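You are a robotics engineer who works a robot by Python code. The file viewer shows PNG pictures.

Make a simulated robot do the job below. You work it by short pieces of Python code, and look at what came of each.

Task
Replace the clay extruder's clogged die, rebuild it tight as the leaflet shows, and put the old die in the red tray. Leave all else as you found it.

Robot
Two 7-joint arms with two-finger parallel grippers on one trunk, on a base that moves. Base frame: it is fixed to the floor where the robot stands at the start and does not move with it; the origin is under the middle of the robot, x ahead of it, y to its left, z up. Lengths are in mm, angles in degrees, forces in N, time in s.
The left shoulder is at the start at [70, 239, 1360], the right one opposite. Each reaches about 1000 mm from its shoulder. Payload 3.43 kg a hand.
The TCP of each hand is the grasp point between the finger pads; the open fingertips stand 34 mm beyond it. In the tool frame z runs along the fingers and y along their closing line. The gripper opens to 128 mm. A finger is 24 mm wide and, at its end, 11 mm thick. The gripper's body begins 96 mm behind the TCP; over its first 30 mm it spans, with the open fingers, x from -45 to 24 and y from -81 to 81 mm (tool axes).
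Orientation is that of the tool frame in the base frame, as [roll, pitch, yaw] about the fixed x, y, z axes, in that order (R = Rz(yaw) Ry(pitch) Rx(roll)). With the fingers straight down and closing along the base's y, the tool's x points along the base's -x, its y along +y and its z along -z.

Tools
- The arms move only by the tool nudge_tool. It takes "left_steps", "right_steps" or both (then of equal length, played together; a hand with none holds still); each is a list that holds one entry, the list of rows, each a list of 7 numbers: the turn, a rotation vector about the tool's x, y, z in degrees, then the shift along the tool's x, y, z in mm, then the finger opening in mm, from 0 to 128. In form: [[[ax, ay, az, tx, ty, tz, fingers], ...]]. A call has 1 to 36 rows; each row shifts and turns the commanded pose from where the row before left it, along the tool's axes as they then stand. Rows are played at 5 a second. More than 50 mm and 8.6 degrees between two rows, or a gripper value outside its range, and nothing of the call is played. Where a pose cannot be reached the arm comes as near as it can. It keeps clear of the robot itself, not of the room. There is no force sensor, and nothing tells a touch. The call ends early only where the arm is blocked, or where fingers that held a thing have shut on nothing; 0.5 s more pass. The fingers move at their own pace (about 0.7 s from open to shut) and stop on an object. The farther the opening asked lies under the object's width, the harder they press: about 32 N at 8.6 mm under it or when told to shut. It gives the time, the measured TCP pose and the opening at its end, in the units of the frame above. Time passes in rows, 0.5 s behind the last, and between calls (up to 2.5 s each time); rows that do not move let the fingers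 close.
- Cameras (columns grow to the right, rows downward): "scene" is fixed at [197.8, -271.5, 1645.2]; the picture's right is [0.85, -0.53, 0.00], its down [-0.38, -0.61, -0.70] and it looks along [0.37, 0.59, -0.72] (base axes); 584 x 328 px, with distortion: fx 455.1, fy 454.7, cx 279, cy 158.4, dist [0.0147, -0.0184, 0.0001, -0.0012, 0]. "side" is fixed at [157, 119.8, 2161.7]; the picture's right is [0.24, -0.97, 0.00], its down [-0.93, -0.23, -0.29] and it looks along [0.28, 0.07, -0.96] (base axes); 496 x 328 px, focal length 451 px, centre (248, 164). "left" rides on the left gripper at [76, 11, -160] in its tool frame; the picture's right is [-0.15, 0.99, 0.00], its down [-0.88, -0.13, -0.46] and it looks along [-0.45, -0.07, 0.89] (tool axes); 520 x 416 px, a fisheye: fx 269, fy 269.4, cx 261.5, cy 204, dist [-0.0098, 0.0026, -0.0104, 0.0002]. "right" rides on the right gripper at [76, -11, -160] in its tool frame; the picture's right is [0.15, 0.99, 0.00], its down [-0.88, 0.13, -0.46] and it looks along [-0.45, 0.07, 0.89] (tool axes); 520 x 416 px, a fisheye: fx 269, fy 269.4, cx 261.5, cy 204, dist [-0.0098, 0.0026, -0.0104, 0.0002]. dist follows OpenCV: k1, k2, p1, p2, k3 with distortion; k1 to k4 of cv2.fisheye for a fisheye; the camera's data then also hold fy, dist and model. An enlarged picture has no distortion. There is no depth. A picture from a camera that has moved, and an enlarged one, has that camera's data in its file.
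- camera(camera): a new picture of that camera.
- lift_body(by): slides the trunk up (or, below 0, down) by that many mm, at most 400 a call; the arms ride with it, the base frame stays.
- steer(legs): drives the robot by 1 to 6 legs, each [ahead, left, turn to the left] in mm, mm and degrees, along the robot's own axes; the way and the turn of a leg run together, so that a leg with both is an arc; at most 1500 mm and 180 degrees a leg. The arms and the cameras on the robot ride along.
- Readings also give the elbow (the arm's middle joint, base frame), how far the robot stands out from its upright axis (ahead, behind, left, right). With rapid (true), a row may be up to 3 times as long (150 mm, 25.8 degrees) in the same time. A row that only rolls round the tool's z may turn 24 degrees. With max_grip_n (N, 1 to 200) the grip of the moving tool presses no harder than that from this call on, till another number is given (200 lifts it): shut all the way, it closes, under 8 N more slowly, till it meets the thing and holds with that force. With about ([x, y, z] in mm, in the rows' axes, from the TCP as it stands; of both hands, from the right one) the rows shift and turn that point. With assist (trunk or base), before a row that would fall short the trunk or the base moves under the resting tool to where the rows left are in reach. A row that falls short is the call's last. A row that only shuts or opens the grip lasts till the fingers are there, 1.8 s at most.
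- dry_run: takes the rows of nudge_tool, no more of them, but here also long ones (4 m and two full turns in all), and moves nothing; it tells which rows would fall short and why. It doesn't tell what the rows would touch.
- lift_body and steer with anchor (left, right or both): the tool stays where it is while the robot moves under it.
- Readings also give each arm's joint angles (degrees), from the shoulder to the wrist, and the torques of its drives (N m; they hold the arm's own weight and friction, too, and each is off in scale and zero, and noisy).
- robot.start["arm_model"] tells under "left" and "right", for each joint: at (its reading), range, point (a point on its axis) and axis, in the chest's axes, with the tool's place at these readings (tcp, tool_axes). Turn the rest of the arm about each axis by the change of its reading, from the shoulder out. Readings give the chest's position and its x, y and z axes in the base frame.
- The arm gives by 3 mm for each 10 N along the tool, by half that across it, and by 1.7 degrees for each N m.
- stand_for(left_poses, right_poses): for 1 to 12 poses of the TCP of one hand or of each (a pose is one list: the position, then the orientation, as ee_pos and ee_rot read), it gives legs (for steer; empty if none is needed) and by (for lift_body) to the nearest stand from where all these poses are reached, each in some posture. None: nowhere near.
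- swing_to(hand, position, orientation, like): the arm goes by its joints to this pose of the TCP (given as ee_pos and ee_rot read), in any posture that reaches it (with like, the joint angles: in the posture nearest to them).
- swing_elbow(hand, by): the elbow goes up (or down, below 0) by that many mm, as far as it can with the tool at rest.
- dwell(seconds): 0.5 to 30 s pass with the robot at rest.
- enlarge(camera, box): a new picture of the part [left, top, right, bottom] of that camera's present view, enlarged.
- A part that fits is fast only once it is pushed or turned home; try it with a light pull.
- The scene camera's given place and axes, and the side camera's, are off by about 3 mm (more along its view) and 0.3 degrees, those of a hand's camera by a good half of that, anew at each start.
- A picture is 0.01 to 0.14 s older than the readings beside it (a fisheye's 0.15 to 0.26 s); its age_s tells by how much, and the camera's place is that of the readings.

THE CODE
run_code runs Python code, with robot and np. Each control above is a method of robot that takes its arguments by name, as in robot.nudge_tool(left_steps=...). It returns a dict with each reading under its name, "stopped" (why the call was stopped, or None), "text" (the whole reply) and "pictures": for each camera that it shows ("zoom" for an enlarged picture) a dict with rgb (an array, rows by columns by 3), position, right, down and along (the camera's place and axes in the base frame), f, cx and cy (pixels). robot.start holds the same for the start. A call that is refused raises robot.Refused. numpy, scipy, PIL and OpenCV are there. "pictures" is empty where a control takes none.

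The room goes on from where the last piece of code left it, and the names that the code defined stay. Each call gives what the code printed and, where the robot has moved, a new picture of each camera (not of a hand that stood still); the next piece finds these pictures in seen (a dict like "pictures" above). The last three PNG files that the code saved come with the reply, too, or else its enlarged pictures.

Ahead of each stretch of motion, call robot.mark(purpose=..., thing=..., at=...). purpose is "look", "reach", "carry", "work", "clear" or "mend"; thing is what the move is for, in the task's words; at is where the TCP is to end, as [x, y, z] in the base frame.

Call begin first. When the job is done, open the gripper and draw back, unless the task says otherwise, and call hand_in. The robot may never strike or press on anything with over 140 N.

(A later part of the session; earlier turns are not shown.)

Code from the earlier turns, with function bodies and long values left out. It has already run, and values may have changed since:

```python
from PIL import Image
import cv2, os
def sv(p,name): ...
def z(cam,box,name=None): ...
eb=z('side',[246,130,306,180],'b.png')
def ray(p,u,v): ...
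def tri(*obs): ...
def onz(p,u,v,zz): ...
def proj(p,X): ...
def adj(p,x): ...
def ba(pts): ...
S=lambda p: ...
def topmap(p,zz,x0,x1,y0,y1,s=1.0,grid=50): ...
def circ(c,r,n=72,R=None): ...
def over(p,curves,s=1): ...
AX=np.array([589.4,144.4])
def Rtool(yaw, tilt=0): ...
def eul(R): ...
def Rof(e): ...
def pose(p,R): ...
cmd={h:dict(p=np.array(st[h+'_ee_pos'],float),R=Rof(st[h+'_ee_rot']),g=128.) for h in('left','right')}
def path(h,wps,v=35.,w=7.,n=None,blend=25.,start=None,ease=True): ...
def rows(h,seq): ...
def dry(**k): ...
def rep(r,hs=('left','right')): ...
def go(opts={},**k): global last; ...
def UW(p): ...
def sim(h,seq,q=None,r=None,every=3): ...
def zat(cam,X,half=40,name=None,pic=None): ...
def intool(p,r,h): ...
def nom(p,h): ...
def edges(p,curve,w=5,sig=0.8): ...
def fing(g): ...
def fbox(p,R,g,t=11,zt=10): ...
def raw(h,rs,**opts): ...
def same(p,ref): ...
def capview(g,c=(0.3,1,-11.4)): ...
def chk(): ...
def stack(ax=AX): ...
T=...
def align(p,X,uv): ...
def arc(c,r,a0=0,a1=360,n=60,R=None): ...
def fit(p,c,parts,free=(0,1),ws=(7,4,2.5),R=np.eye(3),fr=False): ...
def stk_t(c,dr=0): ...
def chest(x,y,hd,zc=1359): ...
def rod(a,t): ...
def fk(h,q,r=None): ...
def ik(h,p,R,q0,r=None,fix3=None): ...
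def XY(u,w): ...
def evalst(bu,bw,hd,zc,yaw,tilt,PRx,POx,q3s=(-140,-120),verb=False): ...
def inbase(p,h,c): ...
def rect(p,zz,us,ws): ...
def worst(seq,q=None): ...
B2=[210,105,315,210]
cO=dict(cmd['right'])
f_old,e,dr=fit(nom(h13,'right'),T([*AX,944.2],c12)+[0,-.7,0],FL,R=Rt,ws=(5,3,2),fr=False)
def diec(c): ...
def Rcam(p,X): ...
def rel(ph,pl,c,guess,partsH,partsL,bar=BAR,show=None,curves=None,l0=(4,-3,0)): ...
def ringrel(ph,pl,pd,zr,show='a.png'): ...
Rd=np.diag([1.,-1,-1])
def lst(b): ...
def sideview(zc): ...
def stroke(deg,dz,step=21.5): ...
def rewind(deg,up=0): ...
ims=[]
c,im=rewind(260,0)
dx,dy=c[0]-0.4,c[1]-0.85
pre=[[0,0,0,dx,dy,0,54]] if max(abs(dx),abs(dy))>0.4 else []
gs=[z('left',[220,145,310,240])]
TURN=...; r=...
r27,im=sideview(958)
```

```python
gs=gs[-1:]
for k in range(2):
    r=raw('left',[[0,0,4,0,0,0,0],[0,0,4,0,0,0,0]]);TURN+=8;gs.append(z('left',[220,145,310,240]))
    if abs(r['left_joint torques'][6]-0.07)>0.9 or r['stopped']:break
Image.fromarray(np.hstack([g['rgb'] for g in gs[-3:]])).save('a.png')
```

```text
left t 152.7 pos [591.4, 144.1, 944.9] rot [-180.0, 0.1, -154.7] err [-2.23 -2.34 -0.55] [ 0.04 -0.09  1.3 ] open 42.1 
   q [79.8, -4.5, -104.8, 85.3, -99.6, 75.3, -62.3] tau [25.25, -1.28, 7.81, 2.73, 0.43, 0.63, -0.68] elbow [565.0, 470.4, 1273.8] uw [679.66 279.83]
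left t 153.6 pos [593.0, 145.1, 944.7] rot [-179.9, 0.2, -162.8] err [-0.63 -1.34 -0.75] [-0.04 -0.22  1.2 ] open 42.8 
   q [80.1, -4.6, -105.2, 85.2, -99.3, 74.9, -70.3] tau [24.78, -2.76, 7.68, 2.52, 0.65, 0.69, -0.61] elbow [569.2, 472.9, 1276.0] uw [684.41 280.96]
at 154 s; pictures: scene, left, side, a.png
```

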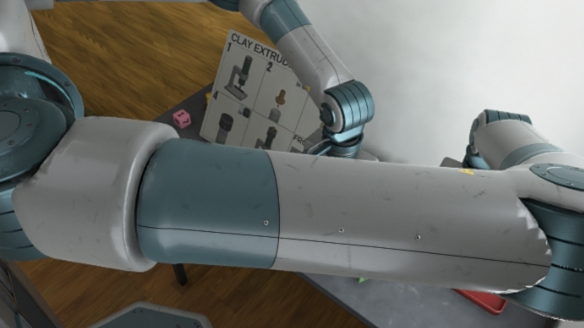

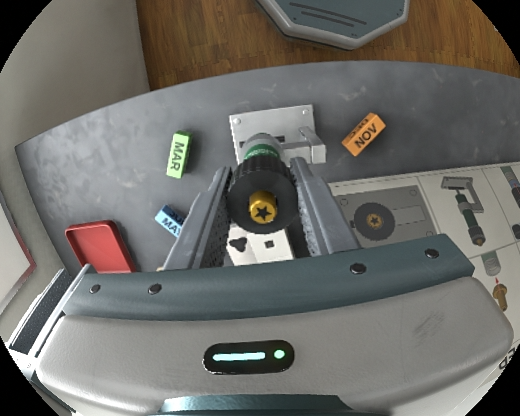

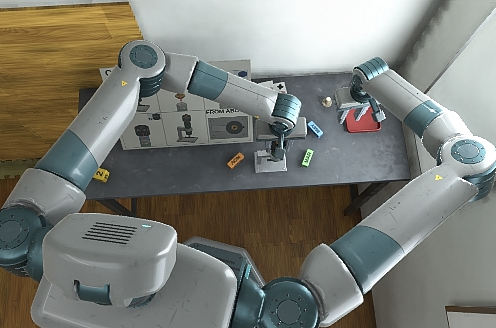

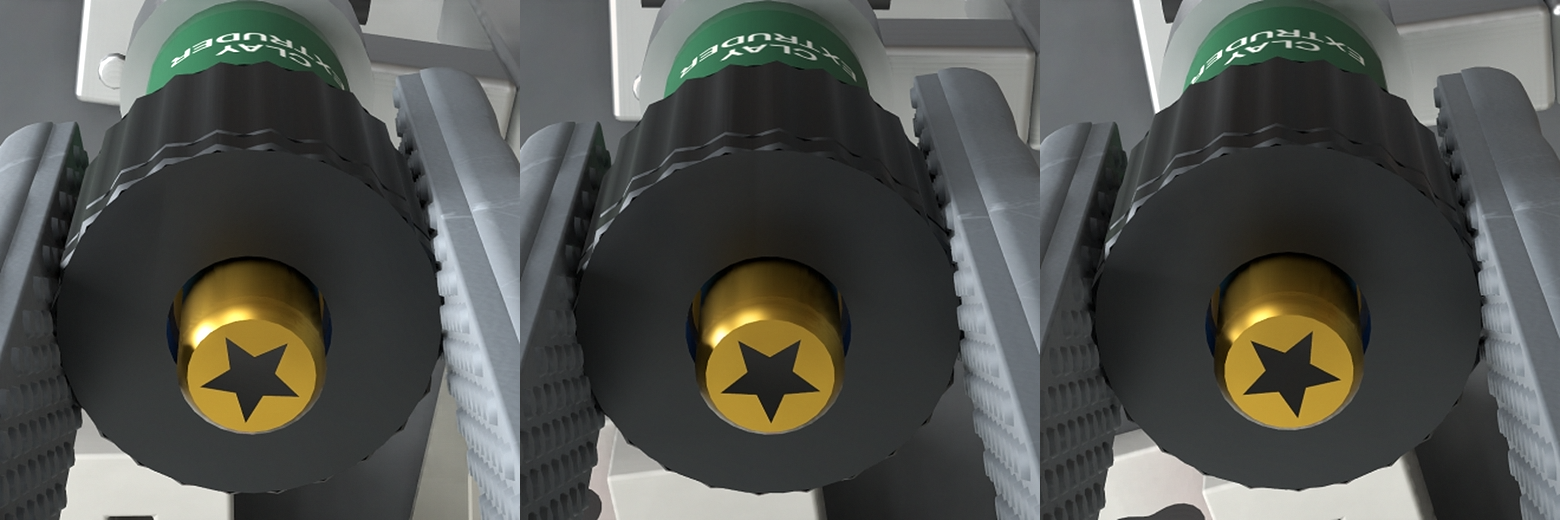

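```python
robot.mark(purpose='clear',thing='extruder cap',at=[545,300,1040])
r=raw('left',[[0,0,-1.2,0,0,0,70]])
cl=cmd['left']
sl=path('left',[(cl['p']+[0,0,85],None,80),([545,300,1040],None,100)],v=26,blend=15)
FO=cO['p']+cO['R']@f_old+[0,0,2.3];print(FO)
Rq=Rtool(12,15);PQ=FO+[0,0,18]-24*Rq[:,2]
sr=path('right',[(PQ+[-6,-2,48],Rq,42),(PQ,Rq,40)],v=24,blend=25)
n_=max(len(sl),len(sr))+1;SL=sl+[sl[-1]]*(n_-len(sl));SR=sr+[sr[-1]]*(n_-len(sr))
wv=worst(sr);print(n_,wv);d=dry(left=SL,right=SR)
if min(wv)>-378 and 'every row' in d['text']:
    robot.mark(purpose='reach',thing='old clogged die',at=[float(v) for v in PQ])
    r=go(left=SL,right=SR)
    h30=z('right',B2);Image.fromarray(over(nom(h30,'right'),[T(circ(FO,16)),T(circ(FO+[0,0,27],6.7))],2)).save('a.png')
    hT=inbase(z('right',[30,70,230,270],'b.png'),'right',cmd['right']);dz_=S(zat('side',[*AX,940],20,'c.png'))
```

```text
left t 154.3 pos [590.8, 145.0, 945.0] rot [179.9, 0.0, -163.1] err [-2.83 -1.44 -0.45] [ 0.1   0.03 -0.3 ] open 69.7 
   q [80.2, -4.7, -105.2, 85.3, -99.1, 75.1, -70.6] tau [26.18, -2.15, 9.28, 0.97, 0.15, -0.02, 0.07] elbow [564.1, 471.9, 1273.4] uw [679.25 281.53]
[830.25  21.98 790.3 ]
13 [-320, -342, -353, -355]
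every row is in reach
left t 157.3 pos [542.5, 298.3, 1040.4] rot [-179.9, 0.1, -163.1] err [-2.5 -1.7  0.4] [-0.07 -0.12 -0.3 ] open 99.9 
   q [88.9, 16.6, -101.7, 117.4, -97.0, 79.9, -61.6] tau [25.04, -0.19, 9.23, 0.4, 0.16, 0.05, 0.09] elbow [570.4, 629.9, 1341.7] uw [732.5  430.37]
right t 157.3 pos [822.5, 20.4, 831.6] rot [-180.0, 14.9, -168.0] err [-1.67 -0.29  0.12] [-0.02  0.1  -0.  ] open 41.1 
   q [76.7, 30.7, -116.1, 66.4, 82.4, -42.2, 32.2] tau [27.76, 3.03, 8.87, -2.24, -0.06, 0.21, 0.11] elbow [520.6, -134.0, 1254.6] uw [ 456.59 -283.5 ]
at 157 s; pictures: scene, right, left, side, a.png, b.png, c.png
```

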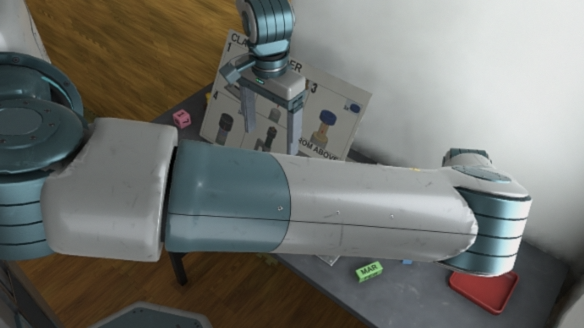

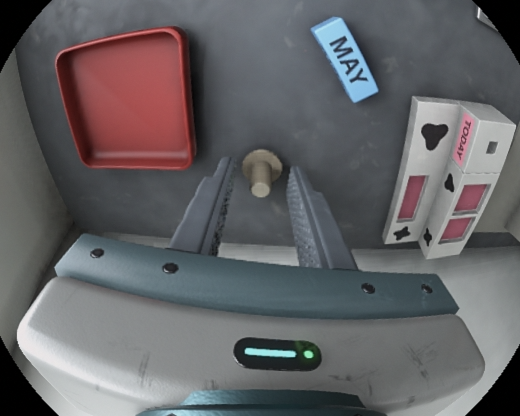

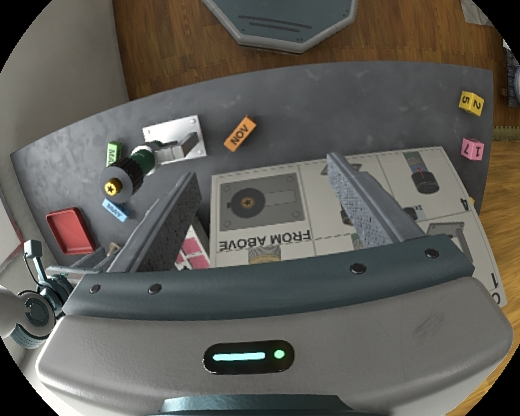

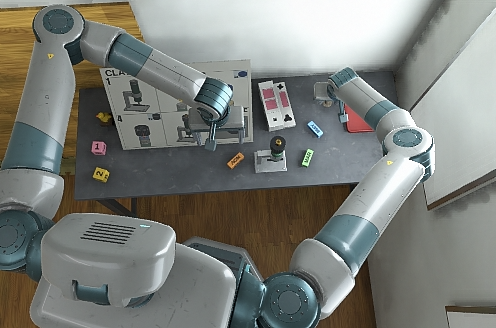

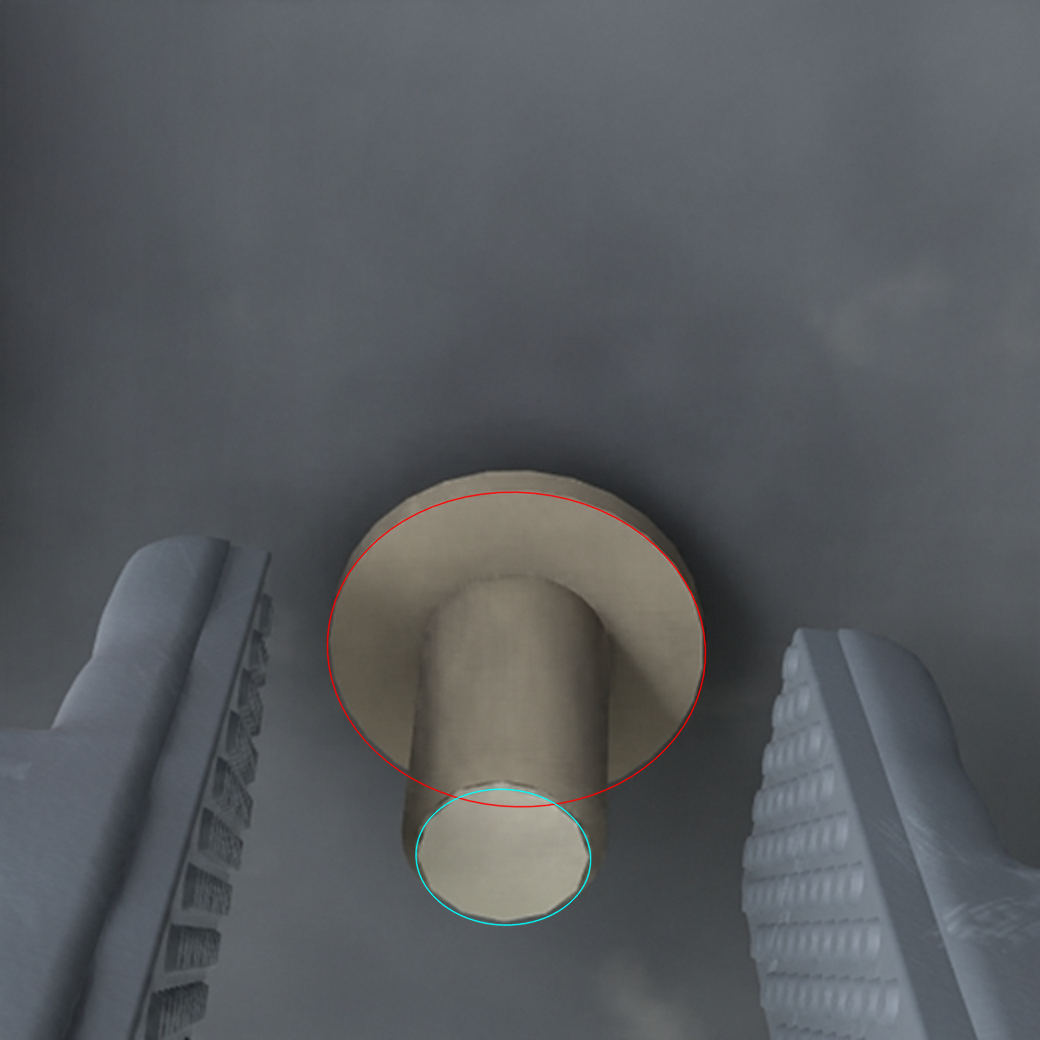

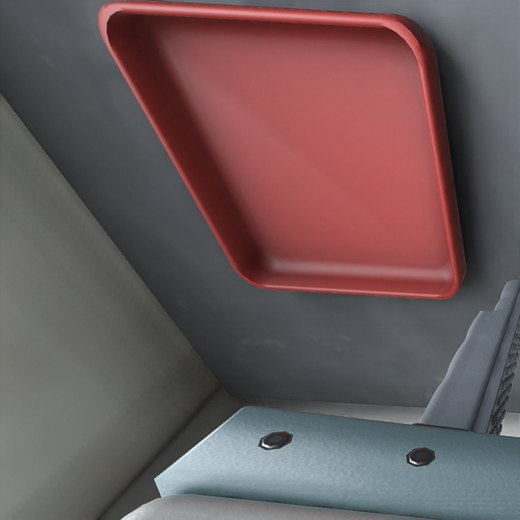

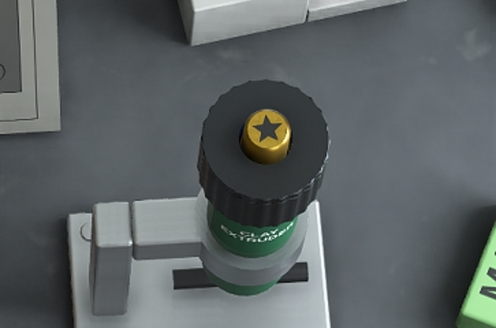

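```python
cs_=np.array([onz(hT,u,v,797) for u,v in[(103,8),(412,25),(452,293),(245,282)]]);TC=cs_.mean(0);print(cs_,TC)
PT=PQ.copy();PT[:2]+=TC[:2]+[0,6]-FO[:2];PT[2]+=2.6
s=path('right',[(PQ+[0,-3,42],Rq,0),(PT+[0,3,39],Rq,0),(PT+[0,0,6],Rq,0)],v=24,blend=16)
s=[(a,b,0) for a,b,_ in s]+[(PT+[0,0,2],Rq,0),(PT,Rq,0),(PT,Rq,0)]
wv=worst(s);print(len(s),wv);d=dry(right=s)
if min(wv)>-372 and 'every row' in d['text']:
    r=go(right=[(PQ,Rq,0)]);h31=z('right',B2)
    robot.mark(purpose='carry',thing='old clogged die (into the red tray)',at=[float(v) for v in PT])
    r=go(right=s)
    h32=z('right',B2);Image.fromarray(np.hstack([h31['rgb'],h32['rgb']])).save('a.png')
```

```text
[[ 774.32 -161.06  797.  ]
 [ 743.38  -64.58  797.  ]
 [ 843.78  -35.02  797.  ]
 [ 875.64 -133.39  797.  ]] [809.28 -98.51 797.  ]
13 [-321, -337, -344, -345]
every row is in reach
right t 158.9 pos [822.5, 20.8, 832.0] rot [179.9, 14.9, -168.0] err [-1.67  0.11  0.52] [0.07 0.12 0.03] open 14.7 
   q [76.6, 30.8, -116.0, 66.4, 82.4, -42.2, 32.2] tau [27.29, 4.54, 8.82, -2.86, 0.02, 0.26, -0.01] elbow [520.6, -134.0, 1254.6] uw [ 456.59 -283.5 ]
right t 161.7 pos [803.7, -93.6, 835.8] rot [-179.9, 15.1, -168.0] err [0.5  0.2  1.72] [-0.07 -0.12 -0.03] open 14.8 
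   q [76.1, 41.2, -115.0, 66.9, 87.0, -40.0, 19.5] tau [24.71, 3.82, 7.88, -2.19, -0.02, 0.36, 0.11] elbow [478.0, -199.5, 1262.6] uw [ 396.36 -333.25]
at 162 s; pictures: scene, right, side, a.png
```

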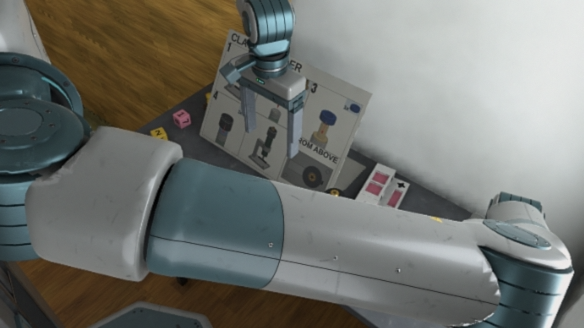

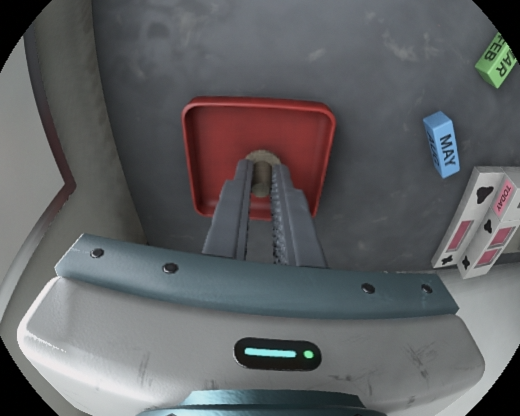

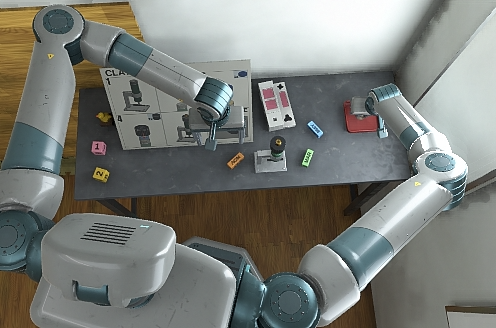

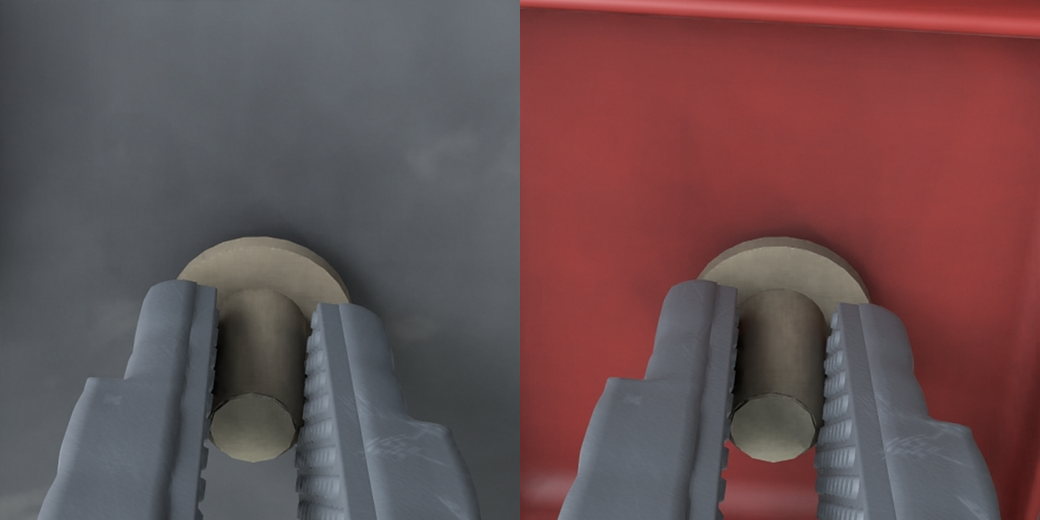

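```python
END=np.array([765,-10,1020.])
c_open=dict(p=PT+[0,0,1],R=Rq,g=40)
s=path('right',[(PT+[-2,0,55],Rq,44),(END,Rtool(17,5),90)],v=28,blend=25,start=c_open);s+=[s[-1]]
wv=worst(s);print(len(s),wv);d=dry(right=s)
if min(wv)>-372 and 'every row' in d['text']:
    robot.mark(purpose='clear',thing='old clogged die',at=[float(v) for v in END])
    r=go(right=[(c_open['p'],Rq,40)]+s)
    f1=z('side',[246,130,306,180]);Image.fromarray(np.hstack([eb['rgb'],f1['rgb']])).save('a.png')
    now=robot.camera(camera='side')['pictures']['side']['rgb']
    Image.fromarray(cv2.resize(np.vstack([robot.start['pictures']['side']['rgb'][40:220,60:],now[40:220,60:]]),None,fx=2.5,fy=2.5,interpolation=cv2.INTER_CUBIC)).save('b.png')
    Image.fromarray(np.hstack([zat('left',[*AX,930],45)['rgb'],zat('right',[809,-95,800],60)['rgb']])).save('c.png')
```

```text
11 [-329, -346, -355, -357]
every row is in reach
right t 164.6 pos [764.7, -9.6, 1022.2] rot [-179.7, 5.0, -163.0] err [-0.3  0.4  2.2] [-0.29 -0.09 -0.03] open 90.6 
   q [96.7, 41.9, -116.4, 87.6, 93.3, -63.9, 27.7] tau [25.74, 0.18, 10.79, -2.81, 0.14, 0.02, 0.13] elbow [488.7, -205.5, 1382.1] uw [ 404.78 -342.17]
at 165 s; pictures: scene, right, side, a.png, b.png, c.png
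```

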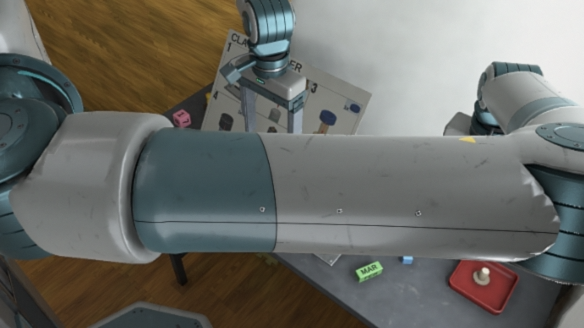

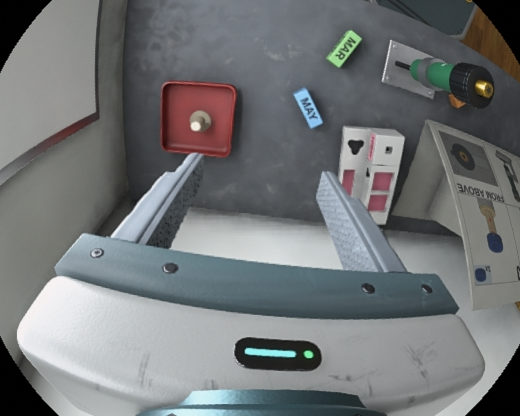

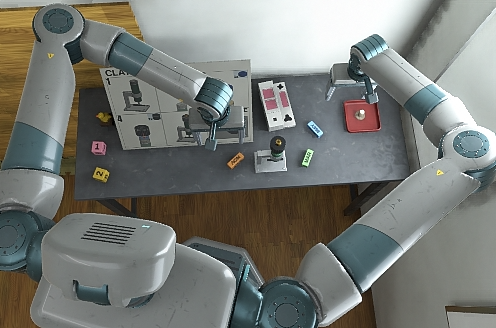

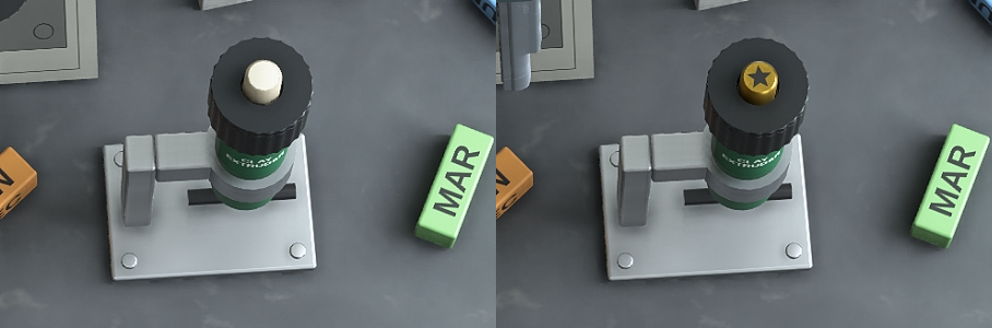

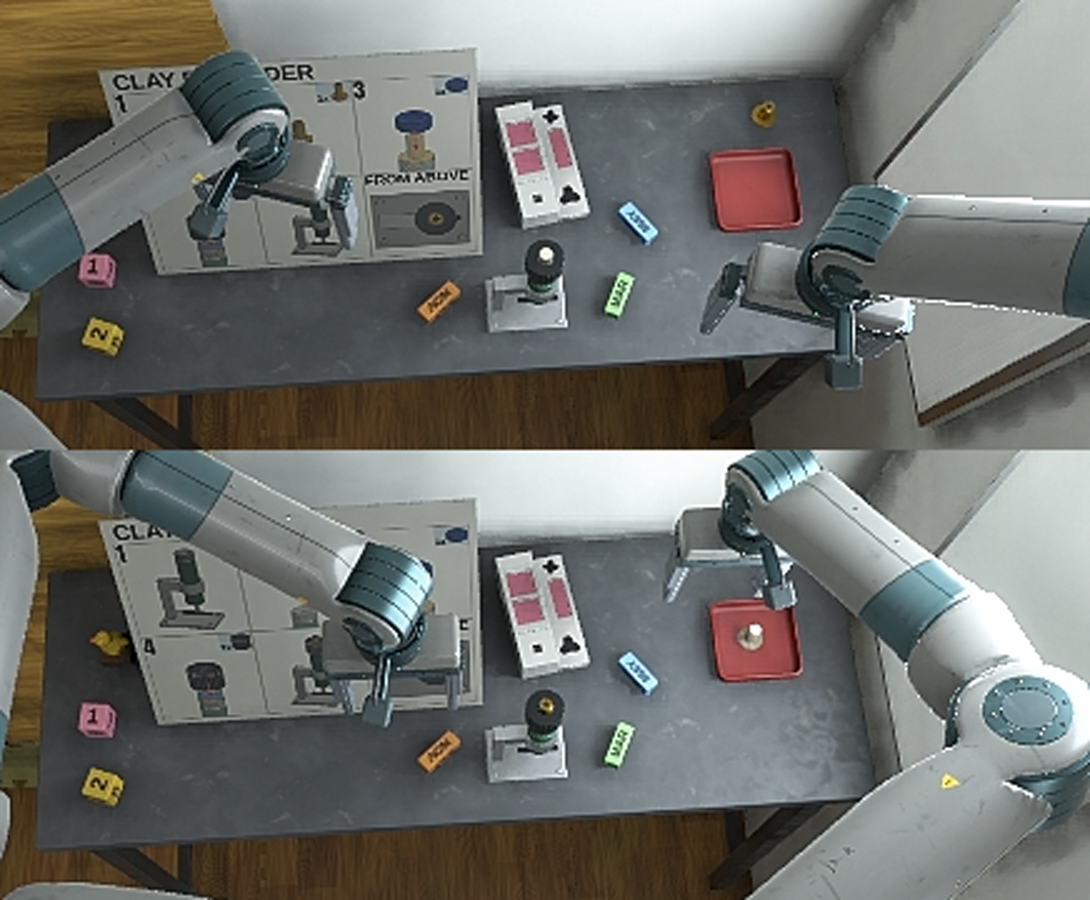

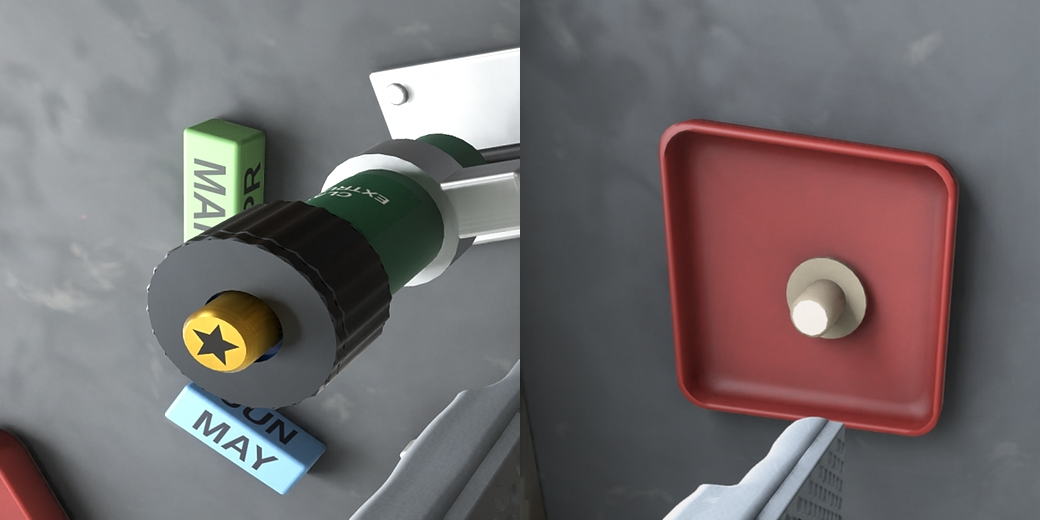

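Request:
hand_in()

```text
Handed in.
```

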